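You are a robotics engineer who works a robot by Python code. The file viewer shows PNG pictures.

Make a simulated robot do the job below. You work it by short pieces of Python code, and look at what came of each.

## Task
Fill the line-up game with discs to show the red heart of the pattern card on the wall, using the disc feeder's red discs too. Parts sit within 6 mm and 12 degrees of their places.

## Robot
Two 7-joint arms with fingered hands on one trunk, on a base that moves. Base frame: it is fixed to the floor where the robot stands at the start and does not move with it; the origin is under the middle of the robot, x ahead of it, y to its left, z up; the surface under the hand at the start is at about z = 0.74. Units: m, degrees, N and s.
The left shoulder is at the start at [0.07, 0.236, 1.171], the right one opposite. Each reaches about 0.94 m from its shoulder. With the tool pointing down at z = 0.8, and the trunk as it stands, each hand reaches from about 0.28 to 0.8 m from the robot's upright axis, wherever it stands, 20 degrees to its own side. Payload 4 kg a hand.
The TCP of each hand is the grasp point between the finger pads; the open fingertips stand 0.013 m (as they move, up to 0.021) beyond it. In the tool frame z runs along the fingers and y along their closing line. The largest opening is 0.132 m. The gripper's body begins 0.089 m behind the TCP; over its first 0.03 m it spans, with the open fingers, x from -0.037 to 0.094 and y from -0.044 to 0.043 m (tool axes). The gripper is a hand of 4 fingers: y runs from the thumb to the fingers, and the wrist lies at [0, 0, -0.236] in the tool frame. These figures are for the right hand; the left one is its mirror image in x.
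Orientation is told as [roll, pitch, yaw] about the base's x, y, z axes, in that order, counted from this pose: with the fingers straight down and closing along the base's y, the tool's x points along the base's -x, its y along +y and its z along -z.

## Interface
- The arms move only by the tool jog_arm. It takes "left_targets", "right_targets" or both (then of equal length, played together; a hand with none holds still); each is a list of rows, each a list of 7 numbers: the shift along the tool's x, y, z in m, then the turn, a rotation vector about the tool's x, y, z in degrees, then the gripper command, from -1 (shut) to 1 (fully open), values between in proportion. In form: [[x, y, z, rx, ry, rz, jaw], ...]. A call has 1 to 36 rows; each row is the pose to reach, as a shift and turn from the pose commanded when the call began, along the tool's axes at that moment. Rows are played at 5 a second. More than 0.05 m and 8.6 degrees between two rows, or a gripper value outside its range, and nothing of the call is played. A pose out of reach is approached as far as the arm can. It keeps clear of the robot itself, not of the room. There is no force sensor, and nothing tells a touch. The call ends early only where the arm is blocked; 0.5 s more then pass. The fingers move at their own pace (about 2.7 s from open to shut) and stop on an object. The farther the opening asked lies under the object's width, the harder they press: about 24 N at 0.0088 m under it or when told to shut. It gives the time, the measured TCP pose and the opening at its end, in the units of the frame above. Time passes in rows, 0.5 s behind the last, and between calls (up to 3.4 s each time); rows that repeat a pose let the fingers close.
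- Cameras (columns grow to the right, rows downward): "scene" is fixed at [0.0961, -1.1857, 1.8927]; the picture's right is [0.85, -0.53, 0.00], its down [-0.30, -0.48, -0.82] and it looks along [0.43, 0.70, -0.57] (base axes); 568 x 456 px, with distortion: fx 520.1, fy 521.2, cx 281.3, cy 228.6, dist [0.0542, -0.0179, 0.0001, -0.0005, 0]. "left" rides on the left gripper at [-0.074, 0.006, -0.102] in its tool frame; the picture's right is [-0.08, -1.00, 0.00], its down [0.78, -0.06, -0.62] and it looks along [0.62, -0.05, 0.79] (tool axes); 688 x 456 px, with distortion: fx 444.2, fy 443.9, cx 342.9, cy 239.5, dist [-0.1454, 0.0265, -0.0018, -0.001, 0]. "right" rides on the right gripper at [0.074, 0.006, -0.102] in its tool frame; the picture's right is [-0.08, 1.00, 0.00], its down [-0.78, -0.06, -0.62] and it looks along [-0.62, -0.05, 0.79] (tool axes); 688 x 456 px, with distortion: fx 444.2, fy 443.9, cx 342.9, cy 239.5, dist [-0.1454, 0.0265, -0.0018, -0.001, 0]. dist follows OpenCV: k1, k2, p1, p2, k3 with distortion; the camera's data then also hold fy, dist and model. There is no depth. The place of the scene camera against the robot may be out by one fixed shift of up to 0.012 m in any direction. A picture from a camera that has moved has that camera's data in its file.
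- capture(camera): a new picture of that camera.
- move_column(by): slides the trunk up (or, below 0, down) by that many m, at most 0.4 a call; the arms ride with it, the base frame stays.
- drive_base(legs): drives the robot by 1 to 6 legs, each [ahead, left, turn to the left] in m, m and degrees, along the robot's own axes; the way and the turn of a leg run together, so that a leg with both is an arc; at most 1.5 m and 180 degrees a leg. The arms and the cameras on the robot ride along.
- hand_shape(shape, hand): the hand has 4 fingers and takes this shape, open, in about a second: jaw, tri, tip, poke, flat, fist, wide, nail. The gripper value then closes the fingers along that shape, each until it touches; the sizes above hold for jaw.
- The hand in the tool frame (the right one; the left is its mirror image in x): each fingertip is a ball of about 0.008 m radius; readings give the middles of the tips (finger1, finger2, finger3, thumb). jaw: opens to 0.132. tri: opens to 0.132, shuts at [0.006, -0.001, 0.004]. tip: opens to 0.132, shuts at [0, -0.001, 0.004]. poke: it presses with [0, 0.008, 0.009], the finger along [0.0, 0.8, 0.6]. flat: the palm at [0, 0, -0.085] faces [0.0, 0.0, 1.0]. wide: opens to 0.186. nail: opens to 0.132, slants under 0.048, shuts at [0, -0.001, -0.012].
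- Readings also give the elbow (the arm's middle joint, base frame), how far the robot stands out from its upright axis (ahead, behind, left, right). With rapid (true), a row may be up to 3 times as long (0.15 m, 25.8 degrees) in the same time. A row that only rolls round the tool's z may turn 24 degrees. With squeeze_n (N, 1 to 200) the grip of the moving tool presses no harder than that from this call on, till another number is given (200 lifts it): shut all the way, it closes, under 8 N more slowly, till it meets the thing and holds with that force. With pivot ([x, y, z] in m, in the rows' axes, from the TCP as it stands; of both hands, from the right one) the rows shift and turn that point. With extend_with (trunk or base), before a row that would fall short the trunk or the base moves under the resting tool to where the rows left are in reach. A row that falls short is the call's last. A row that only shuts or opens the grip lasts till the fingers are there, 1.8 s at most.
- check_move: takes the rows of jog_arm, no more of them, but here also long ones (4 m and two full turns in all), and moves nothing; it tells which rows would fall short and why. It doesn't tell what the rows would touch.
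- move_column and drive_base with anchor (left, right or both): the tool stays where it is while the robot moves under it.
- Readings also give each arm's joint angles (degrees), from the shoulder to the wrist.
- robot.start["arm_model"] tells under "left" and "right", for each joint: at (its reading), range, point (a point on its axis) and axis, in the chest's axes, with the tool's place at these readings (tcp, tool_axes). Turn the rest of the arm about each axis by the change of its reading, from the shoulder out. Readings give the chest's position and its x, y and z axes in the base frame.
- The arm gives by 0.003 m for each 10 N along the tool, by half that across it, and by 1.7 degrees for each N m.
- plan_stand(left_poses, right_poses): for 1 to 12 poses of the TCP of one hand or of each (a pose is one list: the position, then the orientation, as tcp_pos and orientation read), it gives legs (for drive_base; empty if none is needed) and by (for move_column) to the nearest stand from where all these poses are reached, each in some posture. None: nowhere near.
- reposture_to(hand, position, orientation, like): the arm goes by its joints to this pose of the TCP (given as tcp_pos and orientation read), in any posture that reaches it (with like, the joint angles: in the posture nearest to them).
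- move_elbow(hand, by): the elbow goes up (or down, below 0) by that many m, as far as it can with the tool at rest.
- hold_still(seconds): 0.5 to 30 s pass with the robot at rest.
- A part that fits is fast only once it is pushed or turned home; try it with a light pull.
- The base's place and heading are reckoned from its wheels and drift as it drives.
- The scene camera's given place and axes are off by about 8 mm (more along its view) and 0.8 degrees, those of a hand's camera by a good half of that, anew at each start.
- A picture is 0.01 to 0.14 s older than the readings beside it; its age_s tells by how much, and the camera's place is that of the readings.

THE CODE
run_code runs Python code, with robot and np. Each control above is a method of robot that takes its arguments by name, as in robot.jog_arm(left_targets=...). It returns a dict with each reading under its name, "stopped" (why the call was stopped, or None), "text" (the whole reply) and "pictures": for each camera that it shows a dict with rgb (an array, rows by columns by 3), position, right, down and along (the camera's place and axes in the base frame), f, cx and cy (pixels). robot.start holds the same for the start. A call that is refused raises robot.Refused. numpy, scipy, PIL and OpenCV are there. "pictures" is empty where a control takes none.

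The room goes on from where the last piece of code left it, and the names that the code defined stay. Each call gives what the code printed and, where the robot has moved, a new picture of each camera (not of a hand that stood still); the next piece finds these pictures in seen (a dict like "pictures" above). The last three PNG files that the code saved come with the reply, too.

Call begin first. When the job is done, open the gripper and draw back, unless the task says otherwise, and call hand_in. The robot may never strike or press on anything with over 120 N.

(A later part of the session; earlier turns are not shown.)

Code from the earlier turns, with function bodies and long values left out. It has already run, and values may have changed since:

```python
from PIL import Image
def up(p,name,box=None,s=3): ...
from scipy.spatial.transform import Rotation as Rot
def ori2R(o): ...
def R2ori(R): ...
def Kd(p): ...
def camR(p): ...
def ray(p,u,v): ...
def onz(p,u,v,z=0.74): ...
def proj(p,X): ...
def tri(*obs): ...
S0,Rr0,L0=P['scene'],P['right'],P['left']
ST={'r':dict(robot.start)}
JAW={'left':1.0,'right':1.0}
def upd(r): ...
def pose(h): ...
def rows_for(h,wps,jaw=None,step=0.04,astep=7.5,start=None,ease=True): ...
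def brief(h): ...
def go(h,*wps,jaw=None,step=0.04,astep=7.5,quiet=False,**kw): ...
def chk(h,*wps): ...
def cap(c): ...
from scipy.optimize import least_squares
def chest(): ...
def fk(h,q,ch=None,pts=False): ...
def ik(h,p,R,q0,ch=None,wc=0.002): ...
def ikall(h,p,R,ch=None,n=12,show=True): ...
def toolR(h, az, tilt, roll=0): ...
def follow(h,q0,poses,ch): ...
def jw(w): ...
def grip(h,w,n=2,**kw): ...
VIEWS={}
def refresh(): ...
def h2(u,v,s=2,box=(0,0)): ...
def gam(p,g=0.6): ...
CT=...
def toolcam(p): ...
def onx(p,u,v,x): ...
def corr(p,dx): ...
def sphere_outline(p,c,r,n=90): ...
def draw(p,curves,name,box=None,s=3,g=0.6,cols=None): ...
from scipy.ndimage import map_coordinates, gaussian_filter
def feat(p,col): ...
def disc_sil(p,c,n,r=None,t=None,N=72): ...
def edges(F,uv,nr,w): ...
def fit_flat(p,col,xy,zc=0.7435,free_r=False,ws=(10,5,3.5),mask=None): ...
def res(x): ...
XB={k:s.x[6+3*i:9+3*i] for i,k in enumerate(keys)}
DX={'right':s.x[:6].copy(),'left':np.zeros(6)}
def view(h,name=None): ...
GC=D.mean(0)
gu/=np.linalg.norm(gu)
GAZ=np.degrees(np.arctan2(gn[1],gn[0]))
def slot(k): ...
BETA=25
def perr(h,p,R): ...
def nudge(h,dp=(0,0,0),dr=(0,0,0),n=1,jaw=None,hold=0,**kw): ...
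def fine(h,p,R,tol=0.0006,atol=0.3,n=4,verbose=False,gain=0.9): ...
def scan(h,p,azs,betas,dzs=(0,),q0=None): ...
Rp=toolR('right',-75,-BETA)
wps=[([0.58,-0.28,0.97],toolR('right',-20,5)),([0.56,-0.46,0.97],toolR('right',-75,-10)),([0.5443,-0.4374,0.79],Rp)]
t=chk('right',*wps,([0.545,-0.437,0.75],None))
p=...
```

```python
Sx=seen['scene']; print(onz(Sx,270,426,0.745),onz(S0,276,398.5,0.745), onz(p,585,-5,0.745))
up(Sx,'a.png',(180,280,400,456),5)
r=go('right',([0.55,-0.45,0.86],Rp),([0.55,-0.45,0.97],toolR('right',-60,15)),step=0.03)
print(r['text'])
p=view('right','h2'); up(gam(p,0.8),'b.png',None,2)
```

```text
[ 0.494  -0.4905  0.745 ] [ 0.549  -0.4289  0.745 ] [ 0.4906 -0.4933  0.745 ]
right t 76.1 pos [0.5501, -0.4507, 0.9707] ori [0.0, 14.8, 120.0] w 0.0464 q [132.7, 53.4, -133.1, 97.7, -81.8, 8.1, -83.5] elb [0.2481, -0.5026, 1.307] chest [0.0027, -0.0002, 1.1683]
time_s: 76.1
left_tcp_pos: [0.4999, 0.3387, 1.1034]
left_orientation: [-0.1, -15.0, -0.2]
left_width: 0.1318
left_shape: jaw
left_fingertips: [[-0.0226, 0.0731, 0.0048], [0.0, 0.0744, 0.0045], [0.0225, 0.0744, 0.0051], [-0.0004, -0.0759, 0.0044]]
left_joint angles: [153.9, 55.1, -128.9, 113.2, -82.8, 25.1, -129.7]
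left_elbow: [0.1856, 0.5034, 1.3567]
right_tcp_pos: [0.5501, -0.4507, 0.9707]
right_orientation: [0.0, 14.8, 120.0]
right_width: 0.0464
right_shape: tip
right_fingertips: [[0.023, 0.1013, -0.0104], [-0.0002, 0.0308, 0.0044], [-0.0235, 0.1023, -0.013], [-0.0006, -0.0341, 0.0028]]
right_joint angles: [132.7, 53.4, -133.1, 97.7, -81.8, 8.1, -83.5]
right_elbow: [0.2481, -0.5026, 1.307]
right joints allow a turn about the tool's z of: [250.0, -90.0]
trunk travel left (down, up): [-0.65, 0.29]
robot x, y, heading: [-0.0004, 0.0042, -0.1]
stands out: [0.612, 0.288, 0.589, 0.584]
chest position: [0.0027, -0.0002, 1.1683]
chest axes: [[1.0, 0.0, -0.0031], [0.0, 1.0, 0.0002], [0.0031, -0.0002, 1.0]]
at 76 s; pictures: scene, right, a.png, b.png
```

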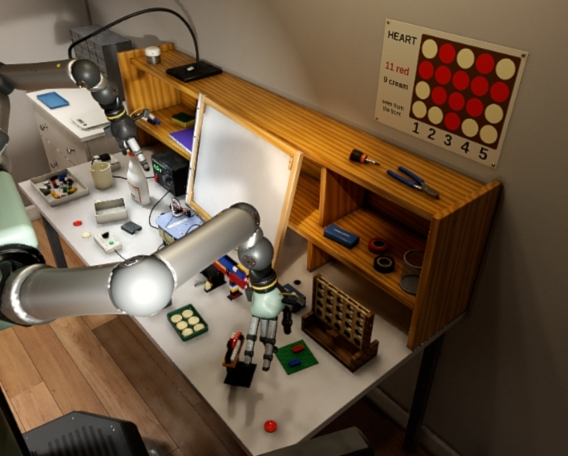

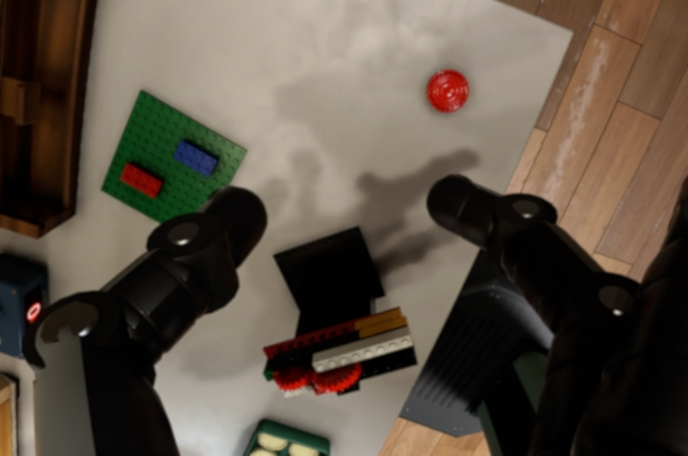

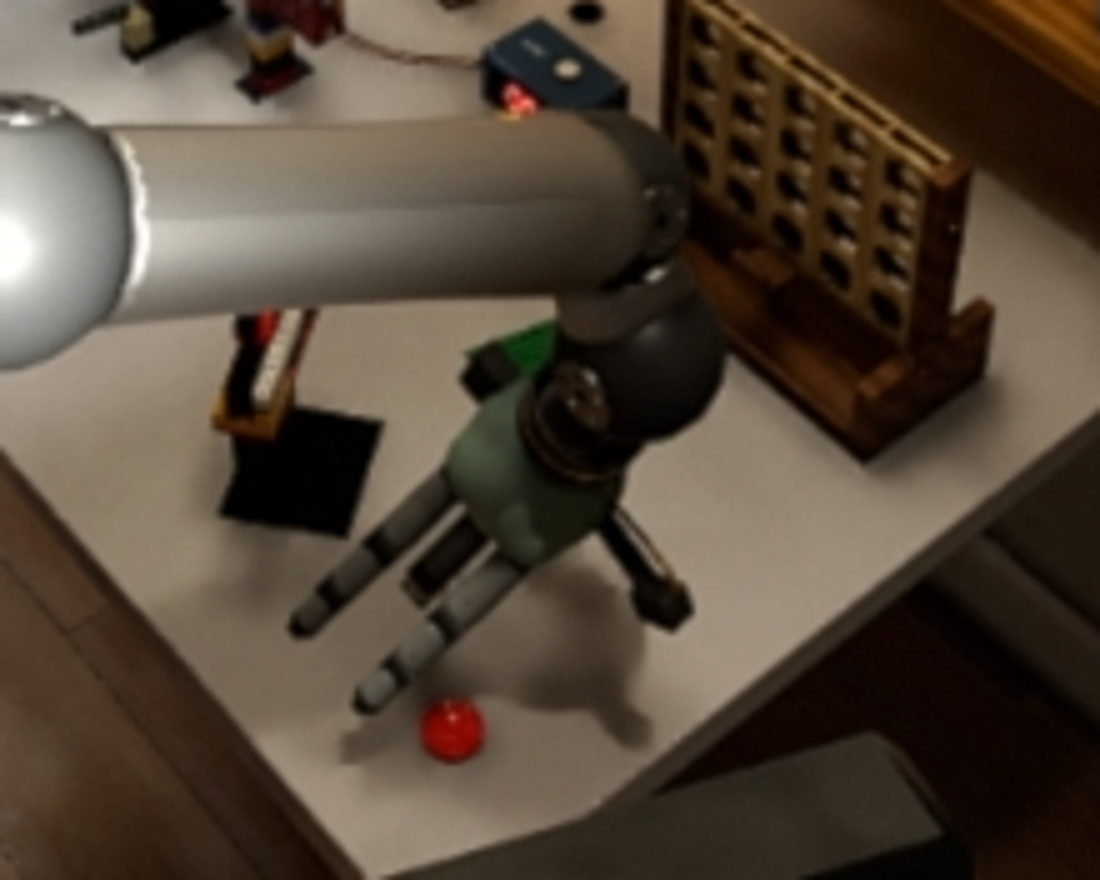

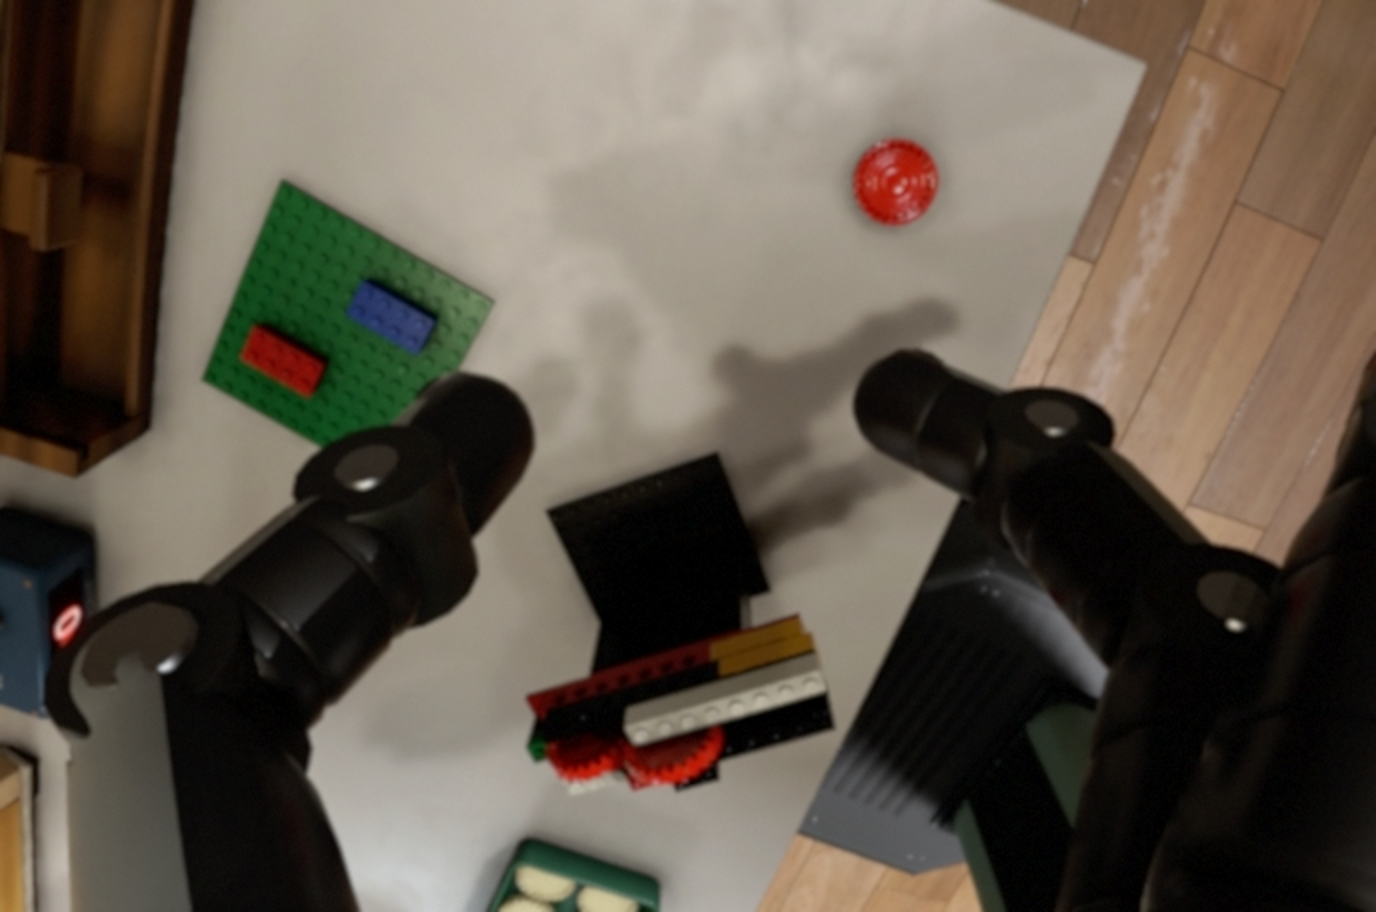

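```python
def locate(p,col,xy,name=None,zc=0.7435,ws=(12,7,4,3.5)):
    x,e,m,E=fit_flat(p,col,xy,zc=zc,free_r=True,ws=ws)
    c=np.array([x[0],x[1],zc]); uv=disc_sil(p,c,[0,0,1],x[2])[0]
    F=feat(p,col); u,v=proj(p,c+[0,0,0.0035])[0]
    val=float(np.median(map_coordinates(F,[v+0.6*(uv[:,1]-v),u+0.6*(uv[:,0]-u)],order=1,mode='nearest')))
    print('  disc',col,x,'res',round(e,2),'n',m,'colour',round(val,2))
    if name:
        w=int(np.ptp(uv[:,0])*1.3); box=(max(0,int(u-w)),max(0,int(v-w*0.8)),min(688,int(u+w)),min(456,int(v+w*0.8)))
        draw(p,[uv,E],name,box,max(2,int(800/(2*w))),cols=[(0,255,255),(255,255,0)])
    return x[:2],(e<0.9 and m>40 and val>0.12)
xy,ok=locate(p,'R',onz(p,448,91,0.745)[:2])
Rp=toolR('right',-75,-BETA)
wps=[([xy[0],xy[1],0.90],Rp),([xy[0],xy[1],0.82],Rp)]
t=chk('right',*wps,([xy[0],xy[1],0.75],None)); print(t[:200])
if t.startswith('every'):
    go('right',*wps,step=0.02)
    go('right',([xy[0],xy[1],0.785],Rp),step=0.01)
    p=view('right','h1'); xy,ok=locate(p,'R',xy,'a.png')
```

```text
disc R [ 0.4911 -0.4977  0.0154] res 0.16 n 72 colour 0.5
every row is in reach
right fingertips at the last pose, as now bent (base frame): [[0.4, -0.549, 0.748], [0.461, -0.505, 0.745], [0.388, -0.511, 0.771], [0.523, -0.489, 0.747]]
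right t 78.8 pos [0.4909, -0.4984, 0.8187] ori [-0.1, -25.0, 105.2] w 0.0464 q [107.4, 60.8, -134.7, 65.9, -71.1, 44.0, -102.0] elb [0.2573, -0.528, 1.2042] chest [0.003, -0.0012, 1.1696]
right t 80.0 pos [0.491, -0.4975, 0.7859] ori [0.0, -25.0, 105.1] w 0.0464 q [102.2, 60.2, -133.4, 64.7, -66.6, 43.6, -100.7] elb [0.2637, -0.526, 1.1873] chest [0.003, -0.0012, 1.1696]
  disc R [ 0.4908 -0.498   0.0131] res 1.13 n 69 colour 0.46
at 80 s; pictures: scene, right, a.png
```

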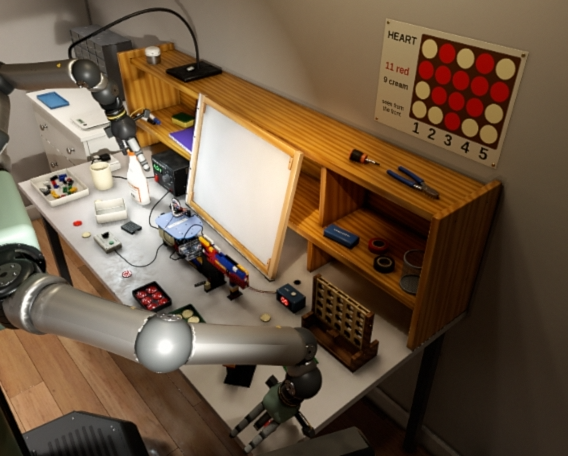

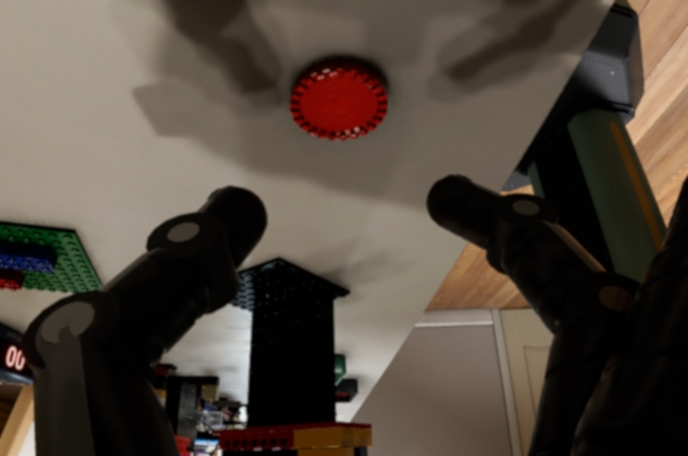

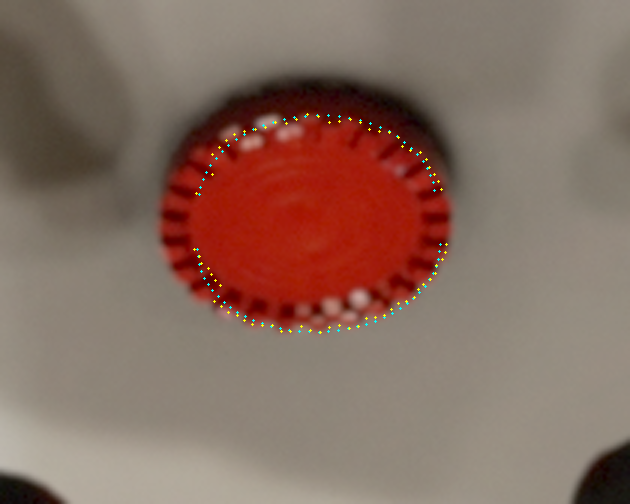

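```python
def feat(p,col):
    a=gaussian_filter(p['rgb'].astype(float),(0.6,0.6,0)); R_,G_,B_=a[...,0],a[...,1],a[...,2]
    if col=='R': return (R_-(G_+B_)/2)/255
    if col=='Rn': return (R_-(G_+B_)/2)/(R_+(G_+B_)/2+10)
    return ((R_+G_)/2-B_)/255*2 - 1.0*np.clip(G_-R_,0,None)/255*2
def edges_outer(F,uv,nr,w,frac=0.5):
    # outermost crossing of a level between inside and outside values
    s=np.arange(-w-3,w+3.01,0.25); pts=uv[:,None,:]+s[None,:,None]*nr[:,None,:]
    pr=map_coordinates(F,[pts[...,1],pts[...,0]],order=1,mode='nearest')
    out=np.median(pr[:,-6:],axis=1); ins=np.percentile(pr[:,:len(s)//2],80,axis=1)
    off=np.zeros(len(uv)); 
    for i in range(len(uv)):
        lv=out[i]+frac*(ins[i]-out[i]); k=np.nonzero(pr[i]>lv)[0]
        if len(k)==0 or k[-1]==len(s)-1: ins[i]=out[i]; continue
        k=k[-1]; off[i]=s[k]+0.25*(pr[i,k]-lv)/(pr[i,k]-pr[i,k+1]+1e-9)
    return uv+off[:,None]*nr,ins-out
x=np.array([xy[0],xy[1],0.016,0.007]); F=feat(p,'Rn')
for w in (10,6,4,4):
    sil=lambda y:disc_sil(p,np.array([y[0],y[1],0.74+y[3]/2]),[0,0,1],y[2],y[3])
    uv,nr,_=sil(x); E,gm=edges_outer(F,uv,nr,w)
    s=least_squares(lambda y:np.einsum('ij,ij->i',sil(y)[0]-E,nr),x,loss='cauchy',x_scale=0.001); x=s.x
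print(x,np.median(np.abs(s.fun)))
im=draw(p,[sil(x)[0],E],None,(270,40,410,155),7,g=0.5,cols=[(0,255,255),(255,255,0)])
Image.fromarray(im).save('a.png')
up((np.clip(F,0,1)*255).astype(np.uint8),'b.png',(270,40,410,155),7)
```

```text
[ 0.4923 -0.4988  0.0154  0.0055] 0.4367568933303879
at 80 s; pictures: a.png, b.png
```

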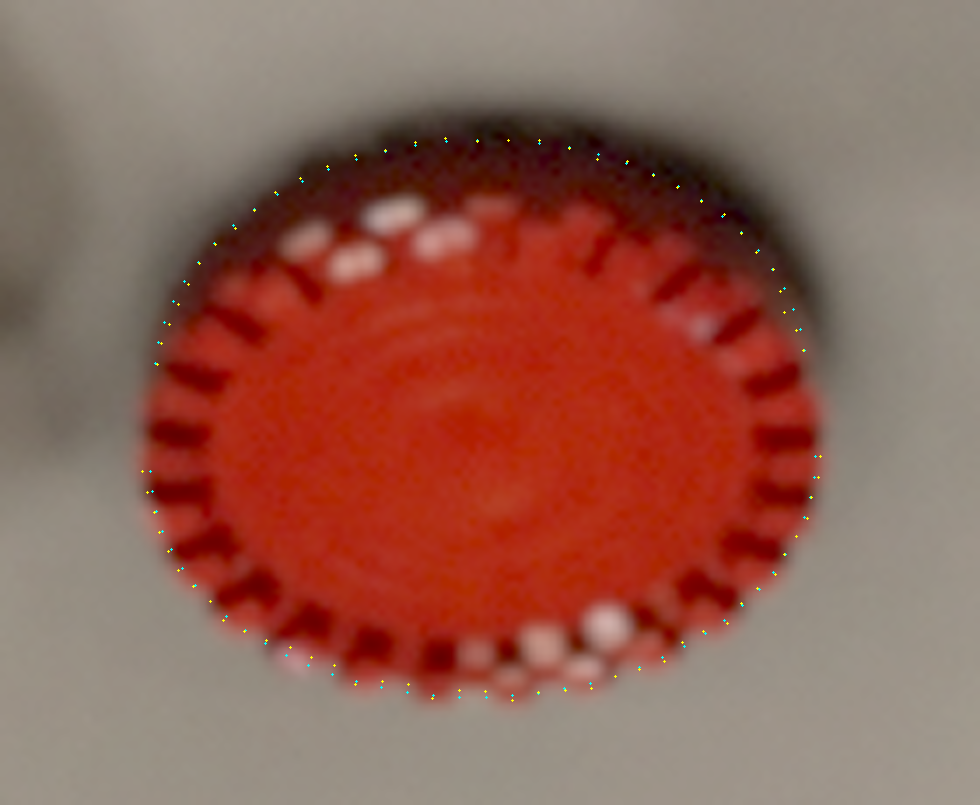

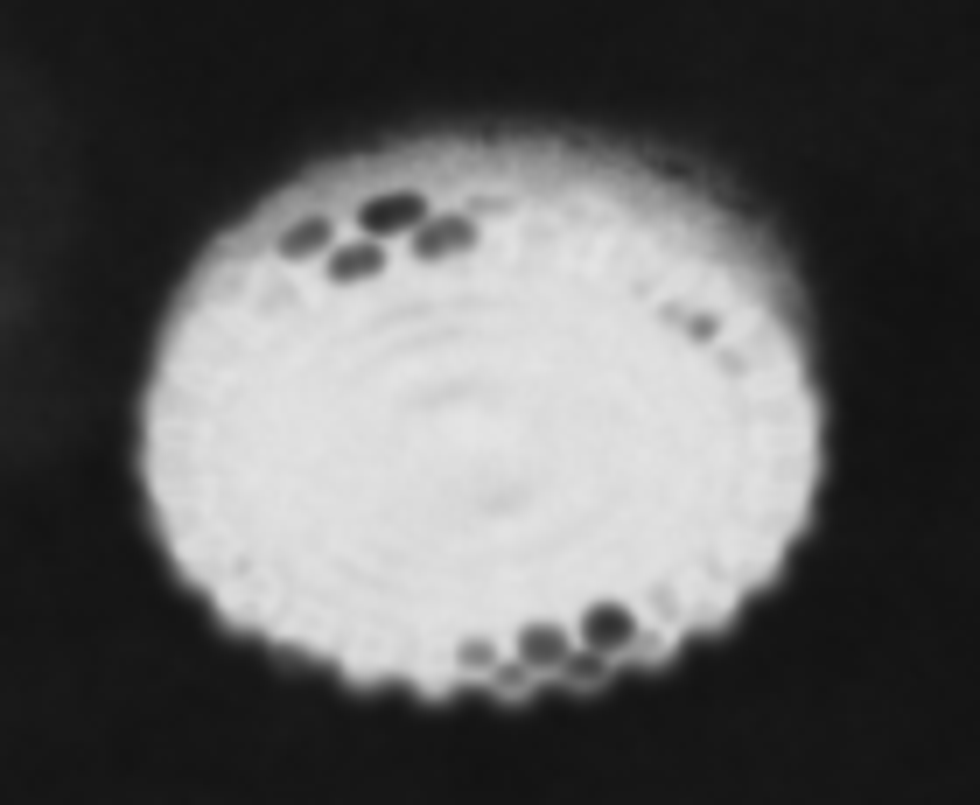

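```python
PT=np.array([0,-0.001,0.004])
def tcp_for(P,R,pt=PT): return np.array(P,float)-R@pt
def tipsw(h):
    p,R=pose(h); return p+np.array(ST['r'][h+'_fingertips'])@R.T
xy=np.array([0.4918,-0.4983])
go('right',(tcp_for([*xy,0.757],Rp),Rp),step=0.007)
fine('right',tcp_for([*xy,0.757],Rp),Rp,tol=0.0008,n=2,verbose=True)
for i in range(6):
    nudge('right',[0,0,-0.0015],hold=1)
    T=tipsw('right'); print(i,pose('right')[0],'tips z',T[:,2],'tool',ST['r']['right_fingertips'][1],ST['r']['right_fingertips'][3],ST['r']['right_width'])
    if T[[1,3],2].mean()<0.7485: break
p=view('right','h3'); up(gam(p),'a.png',(150,100,550,320),3)
```

```text
right t 81.0 pos [0.4913, -0.5027, 0.7614] ori [-0.1, -24.9, 105.3] w 0.0464 q [94.6, 59.4, -127.8, 60.7, -66.1, 42.5, -102.7] elb [0.2692, -0.5217, 1.1733] chest [0.0036, -0.0011, 1.1752]
  fine [-0.0284  2.5083 -0.7748] [ 0.0728  0.1137 -0.2578]
  fine [ 0.0716 -1.3917  0.7252] [-0.1934 -0.0511  0.4   ]
  end [-1.2284 -0.5917 -0.0748] [-0.0965 -0.0261 -0.2   ]
0 [ 0.4921 -0.4999  0.7588] tips z [0.7587 0.755  0.7809 0.7564] tool [-0.0002, 0.0308, 0.0044] [-0.0006, -0.0341, 0.0028] 0.0464
1 [ 0.4903 -0.4996  0.7578] tips z [0.7577 0.754  0.7799 0.7554] tool [-0.0002, 0.0308, 0.0044] [-0.0006, -0.0341, 0.0028] 0.0464
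2 [ 0.4916 -0.5011  0.7559] tips z [0.7558 0.7521 0.778  0.7535] tool [-0.0002, 0.0308, 0.0044] [-0.0006, -0.0341, 0.0028] 0.0464
3 [ 0.4897 -0.4997  0.7545] tips z [0.7544 0.7507 0.7766 0.7521] tool [-0.0002, 0.0308, 0.0044] [-0.0006, -0.0341, 0.0028] 0.0465
4 [ 0.49   -0.4996  0.7544] tips z [0.7542 0.7506 0.7763 0.7531] tool [-0.0002, 0.0308, 0.0044] [-0.0008, -0.0322, 0.0018] 0.0465
5 [ 0.4922 -0.4992  0.7548] tips z [0.7541 0.7508 0.7762 0.7536] tool [-0.0002, 0.0308, 0.0044] [-0.0008, -0.0322, 0.0018] 0.0459
at 86 s; pictures: scene, right, a.png
```

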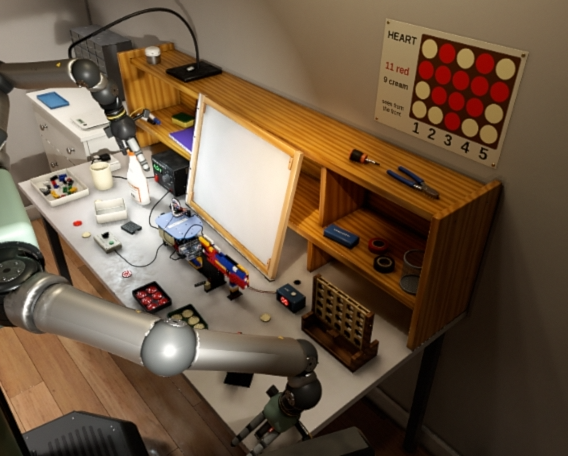

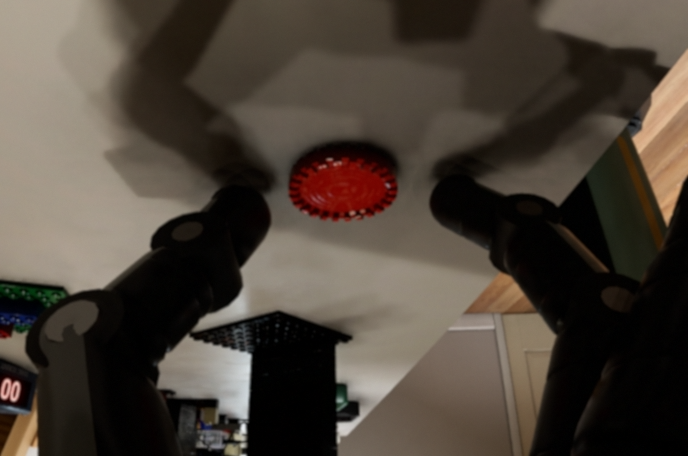

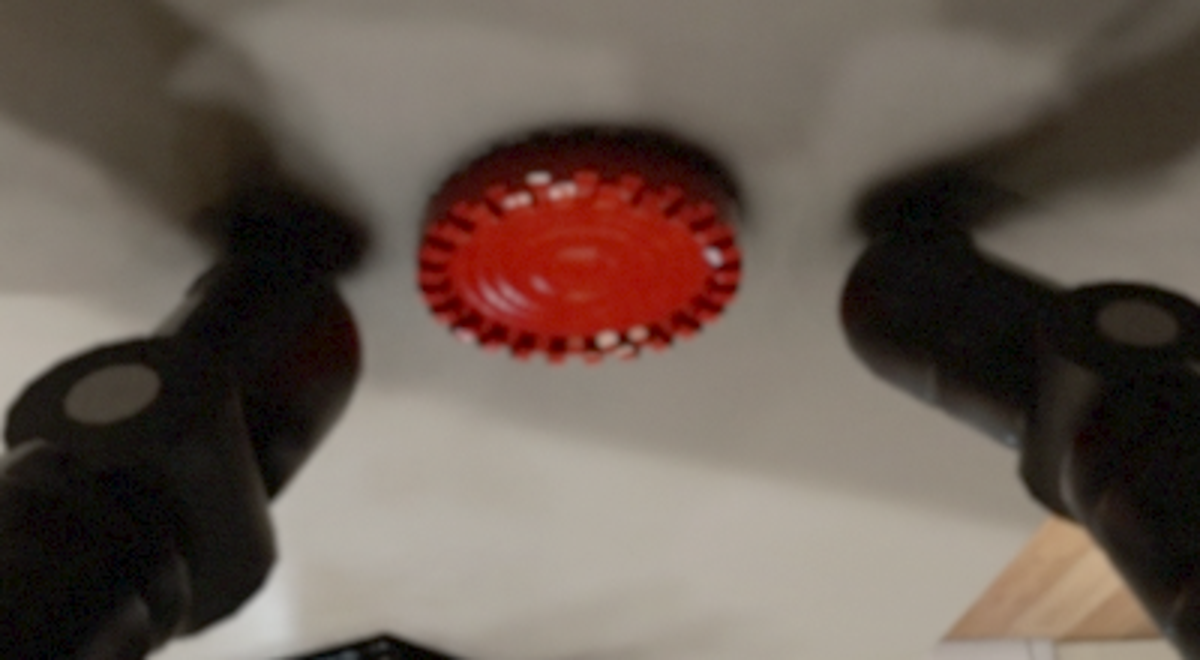

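```python
nudge('right',[0,0,0.0022],hold=1); print(pose('right')[0])
r=grip('right',0.0,2,squeeze_n=5); r=grip('right',0.0,2)
p=view('right','h4'); a=gam(p)[100:320,150:550]
nudge('right',[0,0,0.024],n=4,hold=1); print(pose('right')[0],ST['r']['right_width'],ST['r']['right_fingertips'])
p=view('right','h5'); b=gam(p)[100:320,150:550]
up(np.vstack([a,b]),'a.png',None,3)
```

```text
[ 0.4917 -0.4995  0.7552]
right width 0.027 tips [[0.0231, 0.0999, -0.0098], [-0.0002, 0.0207, 0.006], [-0.0235, 0.1023, -0.013], [0.0007, -0.0269, 0.0044]] None
right width 0.0229 tips [[0.023, 0.0918, -0.004], [0.0004, 0.016, 0.0049], [-0.023, 0.0936, -0.0052], [0.0, -0.0243, 0.0033]] None
[ 0.492  -0.4988  0.7767] 0.0191 [[0.0233, 0.0899, -0.0031], [-0.0001, 0.013, 0.0038], [-0.0227, 0.0902, -0.0026], [0.0001, -0.0188, 0.0031]]
at 90 s; pictures: scene, right, a.png
```

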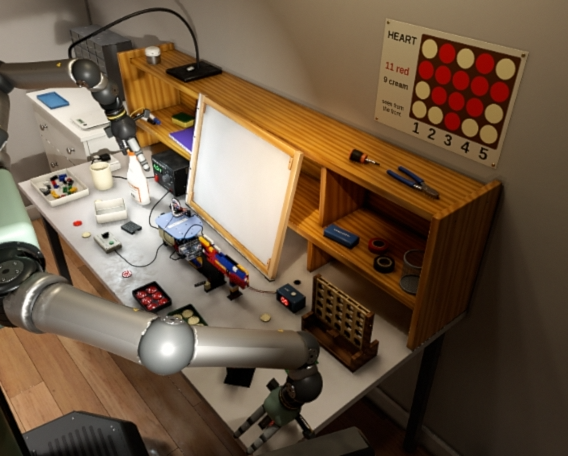

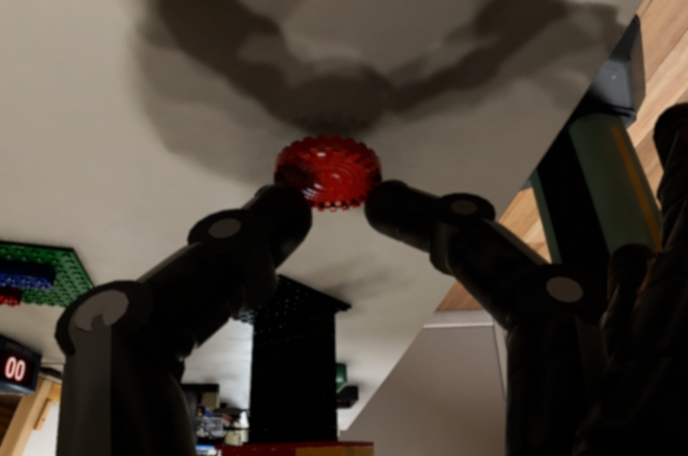

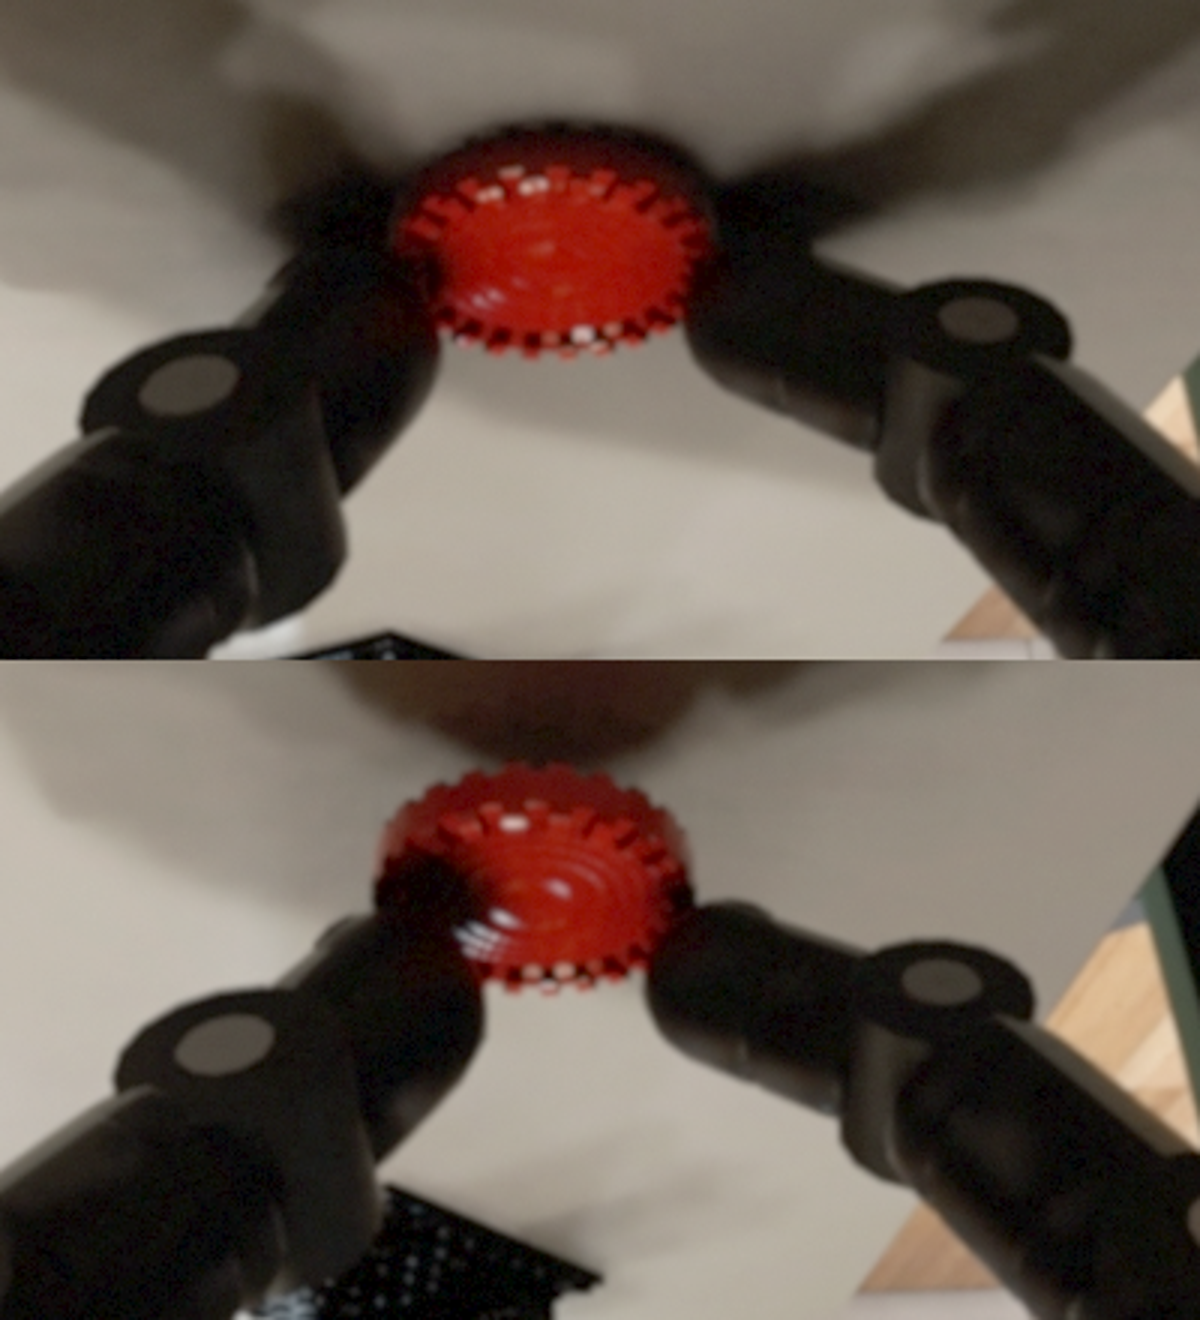

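```python
ims=[]
for i in range(3):
    r=upd(robot.hold_still(seconds=2)); print(r['right_width'],r['right_fingertips'],r['right_tcp_pos'])
    p=view('right','h6'); ims.append(gam(p,0.45)[110:270,220:480])
up(np.vstack([ims[0],ims[2]]),'a.png',None,5)
```

```text
0.0191 [[0.0233, 0.0899, -0.0031], [-0.0001, 0.013, 0.0038], [-0.0227, 0.0902, -0.0026], [0.0001, -0.0188, 0.0031]] [0.492, -0.4987, 0.7766]
0.0191 [[0.0233, 0.0899, -0.0031], [-0.0001, 0.013, 0.0038], [-0.0227, 0.0902, -0.0026], [0.0001, -0.0188, 0.0031]] [0.492, -0.4987, 0.7766]
0.0191 [[0.0233, 0.0899, -0.0031], [-0.0001, 0.013, 0.0038], [-0.0227, 0.0902, -0.0026], [0.0001, -0.0188, 0.0031]] [0.492, -0.4987, 0.7766]
at 96 s; pictures: scene, a.png
```

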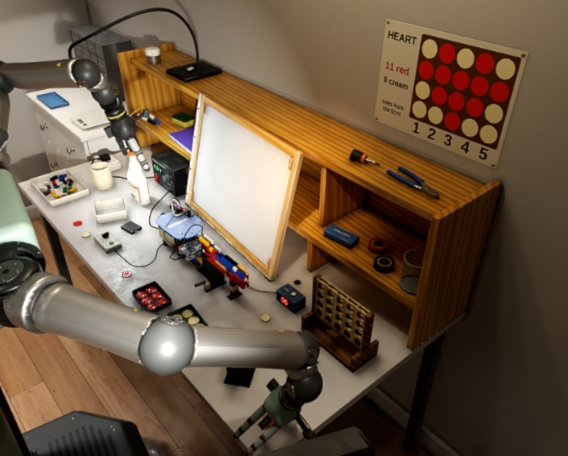

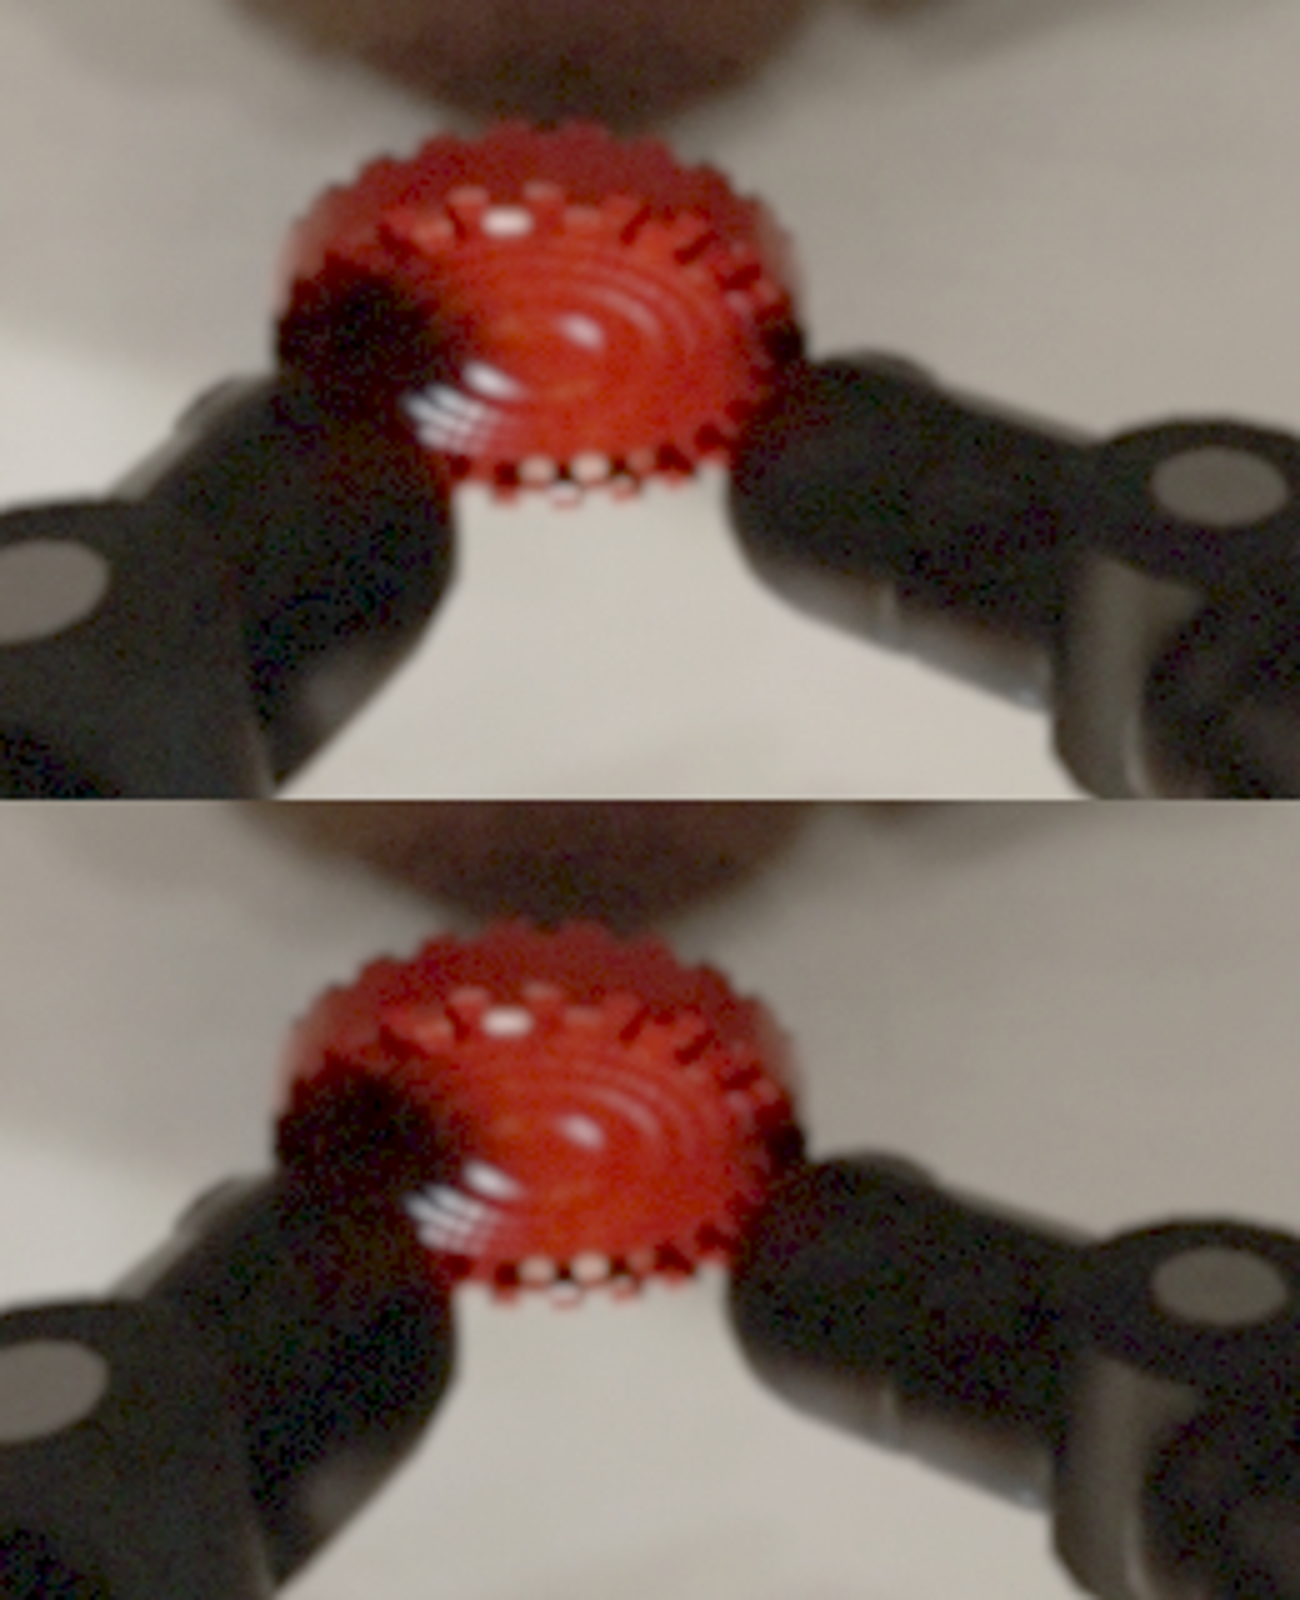

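```python
def tcam(h,p):
    c={'right':(np.array([0.0747,0.0066,-0.1033]),CT['R']),'left':CTL}[h] if h=='left' else (CT['pos'],CT['R'])
    q=dict(p); q['position']=c[0]; q['right'],q['down'],q['along']=c[1].T; return corr(q,DX[h])
def nrm(a,b): # a: lean toward +x (camera side), b: lean toward +y, degrees
    a,b=np.radians([a,b]); return np.array([np.sin(a)*np.cos(b),np.sin(b),np.cos(a)*np.cos(b)])
def fit_held(p,col,x0=None,r=0.0156,t=0.007,name=None,ws=(14,8,5,4),h='right'):
    q=tcam(h,p); F=feat(p,'Rn' if col=='R' else col)
    x=np.array([0.004,-0.003,0.014,25.,0.]) if x0 is None else np.array(x0,float)
    V=gaussian_filter(p['rgb'].astype(float).max(2),1.0)
    tips=p['tips']; cs=[(proj(q,tips[i])[0],rr*444/np.linalg.norm(tips[i]-q['position'])) for i,rr in ((1,0.008),(3,0.0093))]
    for w in ws:
        sil=lambda y:disc_sil(q,y[:3],nrm(y[3],y[4]),r,t,N=120)
        uv,nr,th=sil(x); E,gm=edges_outer(F,uv,nr,w)
        ok=gm>0.4*np.percentile(gm,75)
        for c,rr in cs: ok&=np.linalg.norm(uv-c,axis=1)>rr+7
        s=least_squares(lambda y:np.r_[np.einsum('ij,ij->i',sil(y)[0]-E,nr)[ok],y[4]/3],x,loss='cauchy',x_scale=[.001]*3+[1,1]); x=s.x
    print('  held',x,'res',round(float(np.median(np.abs(s.fun))),2),ok.sum())
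    if name:
        th=np.linspace(0,6.283,90); n=nrm(x[3],x[4]); a=np.cross(n,[0,1,0]);a/=np.linalg.norm(a);b=np.cross(n,a)
        ring=lambda sg:proj(q,x[:3]+sg*n*t/2+r*(np.outer(np.cos(th),a)+np.outer(np.sin(th),b)))
        draw(p,[ring(1),ring(-1),E[ok]]+[sphere_outline(q,tips[i],rr) for i,rr in ((1,0.008),(3,0.0093))],name,(230,110,470,270),5,g=0.5,cols=[(0,255,0),(0,255,255),(255,255,0),(255,255,255),(255,255,255)])
    return x
HX=fit_held(VIEWS['h6'],'R',name='a.png')
q=tcam('right',p); n=nrm(HX[3],HX[4]); print('ball to near face',[(HX[:3]-n*0.0035-VIEWS['h6']['tips'][i])@n for i in (1,3)])
```

```text
held [ 0.003  -0.0059  0.0202 26.5198  0.8892] res 0.42 72
ball to near face [np.float64(0.012256701246737155), np.float64(0.013287156326664745)]
at 96 s; pictures: a.png
```

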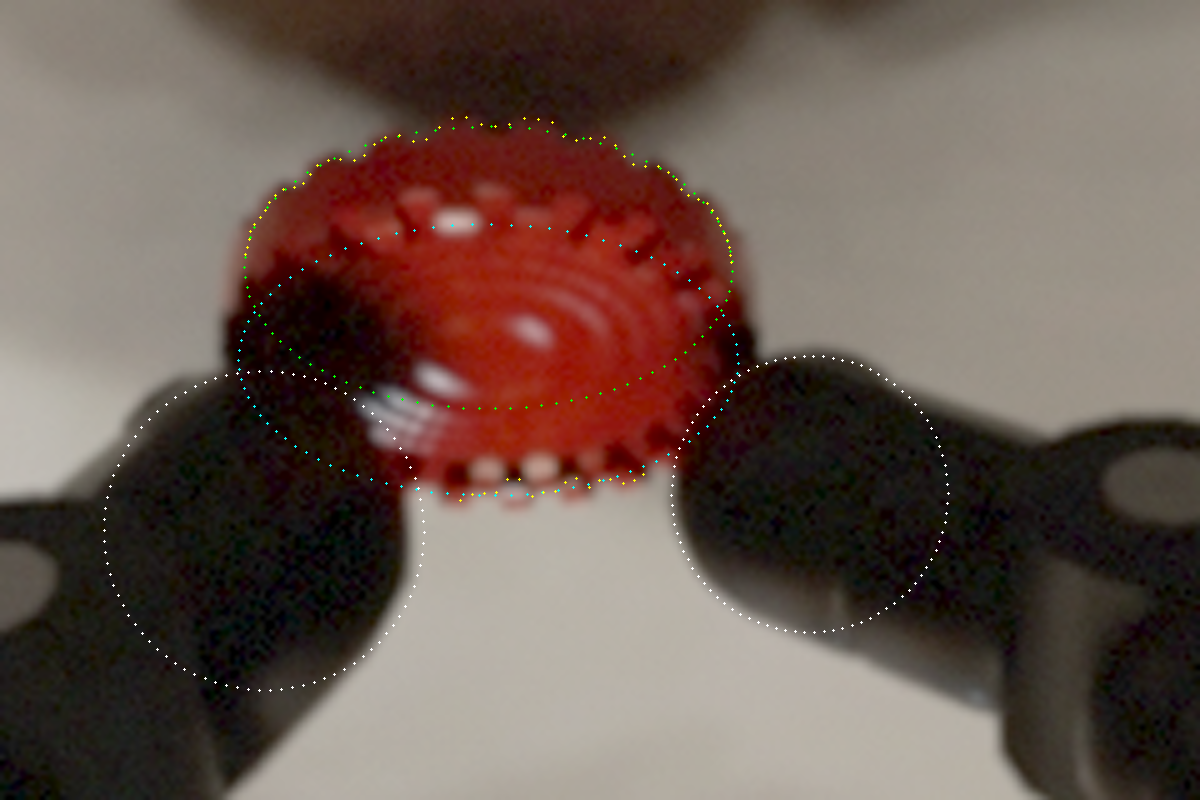

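```python
def camtool(h,n=1):
    p=cap(h); t,R=pose(h); return R.T@(np.array(p['position'])-t),R.T@camR(p)
CTL=camtool('left'); print(CTL)
def look_pose(h,C,target,roll):
    cp,cR=CTL if h=='left' else (CT['pos'],CT['R'])
    a=np.array(target,float)-C; a/=np.linalg.norm(a); rt=np.cross(a,[0,0,1]); rt/=np.linalg.norm(rt); dn=np.cross(a,rt)
    Rc=np.array([rt,dn,a]).T@Rot.from_euler('z',roll,degrees=True).as_matrix()
    U,_,Vt=np.linalg.svd(Rc@cR.T); R=U@Vt
    return np.array(C)-R@cp,R
qL=ST['r']['left_joint angles']
for s_,hz in ((0.36,0.15),(0.30,0.12)):
  for roll in (-30,-60,-90):
    P_,R_=look_pose('left',GC-gu*s_+[0,0,hz],GC,roll)
    q,ep,ea,mg=ik('left',P_,R_,qL); PP=fk('left',q,None,True)[2]
    print(s_,roll,P_,R2ori(R_).round(0),'z',R_[:,2].round(2),'y',R_[:,1].round(2),q.round(0),round(ep,3),round(mg),'wrist',PP[5].round(2),'elbow',PP[3].round(2))
```

```text
(array([-0.074 ,  0.0081, -0.1025]), array([[-0.0763,  0.7848,  0.615 ],
       [-0.9971, -0.0581, -0.0496],
       [-0.0033, -0.617 ,  0.787 ]]))
0.36 -30 [ 0.7623 -0.1242  1.0311] [-116.  -64.   50.] z [ 0.45 -0.87  0.19] y [ 0.85  0.35 -0.39] [  79.   14. -113.   57.   40.   15. -149.] 0.0 23 wrist [0.66 0.08 0.99] elbow [0.4  0.29 1.1 ]
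0.36 -60 [ 0.7647 -0.1235  1.0303] [-88. -41.  40.] z [ 0.66 -0.75 -0.02] y [ 0.49  0.44 -0.75] [  82.   21. -103.   78.   17.   -8. -135.] 0.0 37 wrist [0.61 0.05 1.04] elbow [0.4  0.33 1.12]
0.36 -90 [ 0.7662 -0.1225  1.0284] [-71. -18.  43.] z [ 0.72 -0.62 -0.31] y [-0.01  0.43 -0.9 ] [  82.   20.  -86.   82.  -16.  -22. -110.] 0.0 43 wrist [0.6  0.03 1.1 ] elbow [0.4  0.32 1.13]
0.3 -30 [ 0.7714 -0.1842  1.0029] [-117.  -63.   52.] z [ 0.45 -0.87  0.2 ] y [ 0.85  0.34 -0.4 ] [  72.    1. -111.   39.   41.   19. -147.] 0.0 24 wrist [0.67 0.02 0.96] elbow [0.4  0.21 1.06]
0.3 -60 [ 0.7737 -0.1834  1.002 ] [-89. -41.  41.] z [ 0.66 -0.75 -0.01] y [ 0.49  0.43 -0.76] [  79.   10. -105.   66.   20.   -8. -134.] 0.0 33 wrist [ 0.62 -0.01  1.  ] elbow [0.41 0.27 1.1 ]
0.3 -90 [ 0.7753 -0.1824  1.0001] [-72. -17.  43.] z [ 0.72 -0.63 -0.3 ] y [-0.    0.42 -0.91] [  80.   10.  -90.   71.  -11.  -21. -111.] 0.0 33 wrist [ 0.61 -0.03  1.07] elbow [0.41 0.26 1.12]
at 96 s; pictures: none, as the robot has not moved
```

```python
LOBS=look_pose('left',GC-gu*0.34+[0,0,0.15],GC,-85)
wl=[([0.58,0.10,1.12],toolR('left',-20,45,-30)),([0.70,-0.08,1.08],LOBS[1]),LOBS]
t=chk('left',*wl); print(t[:300])
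if t.startswith('every'):
    go('left',*wl,step=0.03)
    pl=view('left','lo1'); 
    draw(pl,[proj(pl,[XB['d%d'%i] for i in (1,2,3,4)]+[XB['postLf'],XB['postLb']])],'a.png',(220,130,470,330),4);
```

```text
every row is in reach
left fingertips at the last pose, as now bent (base frame): [[0.794, -0.095, 0.968], [0.778, -0.109, 0.959], [0.762, -0.123, 0.95], [0.766, -0.178, 1.092]]
left t 100.7 pos [0.7692, -0.1397, 1.0268] ori [-72.8, -22.7, 41.6] w 0.1318 q [98.0, 15.3, -113.3, 81.5, -1.4, -20.5, -95.7] elb [0.4123, 0.2972, 1.2078] chest [0.0051, -0.0014, 1.1746]
at 101 s; pictures: scene, left, a.png
```

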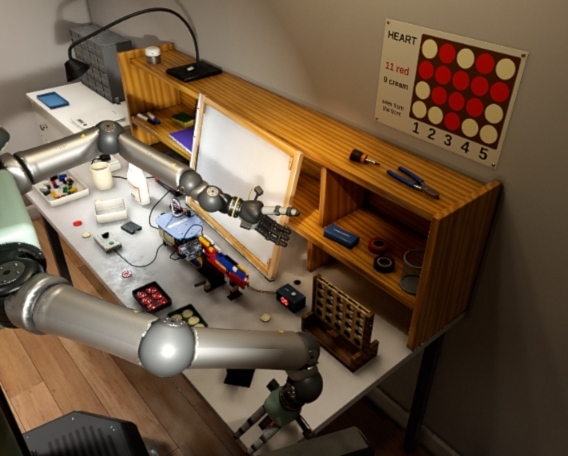

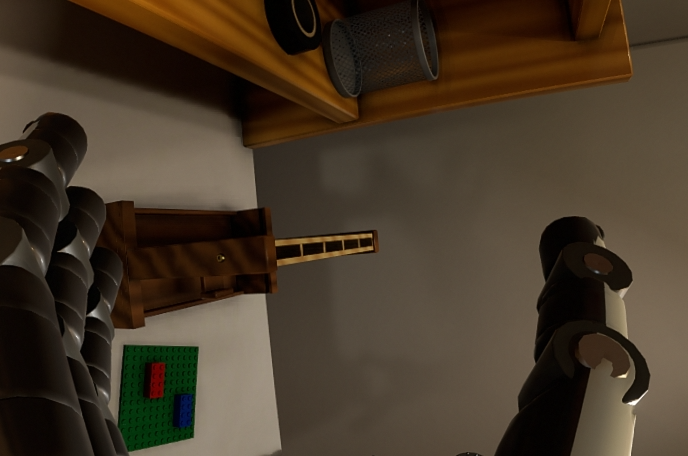

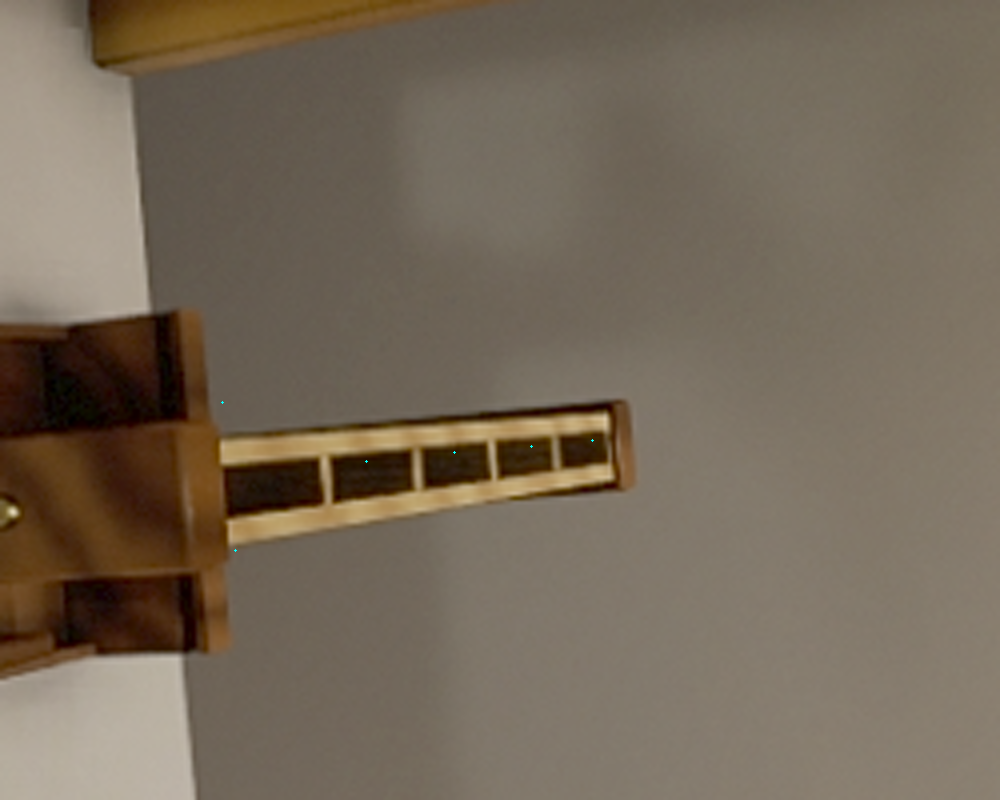

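```python
HP=np.array([0.007,-0.005,0.014])
Ri=toolR('right',GAZ,90-26)
go('right',([0.52,-0.48,0.86],Rp),([0.58,-0.45,0.97],toolR('right',-50,0)),step=0.02,astep=5)
p=view('right','m1'); print(ST['r']['right_width'])
a=gam(p,0.5)[110:270,220:480]
go('right',([0.66,-0.40,1.0],toolR('right',-15,30)),(tcp_for(slot(3)+[0,0,0.05],Ri,HP),Ri),step=0.02,astep=5)
p=view('right','m2'); print(ST['r']['right_width'])
up(np.vstack([a,gam(p,0.5)[110:270,220:480]]),'a.png',None,4)
pl=view('left','lo2'); up(gam(pl),'b.png',(240,160,480,340),5)
```

```text
right t 103.8 pos [0.579, -0.4485, 0.9702] ori [0.1, -0.1, 129.6] w 0.019 q [123.9, 48.0, -129.7, 75.6, -82.9, 24.4, -108.3] elb [0.2901, -0.4745, 1.2978] chest [0.0057, -0.0014, 1.1765]
0.019
right t 108.1 pos [0.7832, -0.3697, 0.9752] ori [0.1, 64.1, -170.9] w 0.015 q [107.0, 60.8, -125.2, 92.2, -8.7, -15.5, -163.8] elb [0.2564, -0.5275, 1.2107] chest [0.0052, -0.0012, 1.1742]
0.015
at 108 s; pictures: scene, right, a.png, b.png
```

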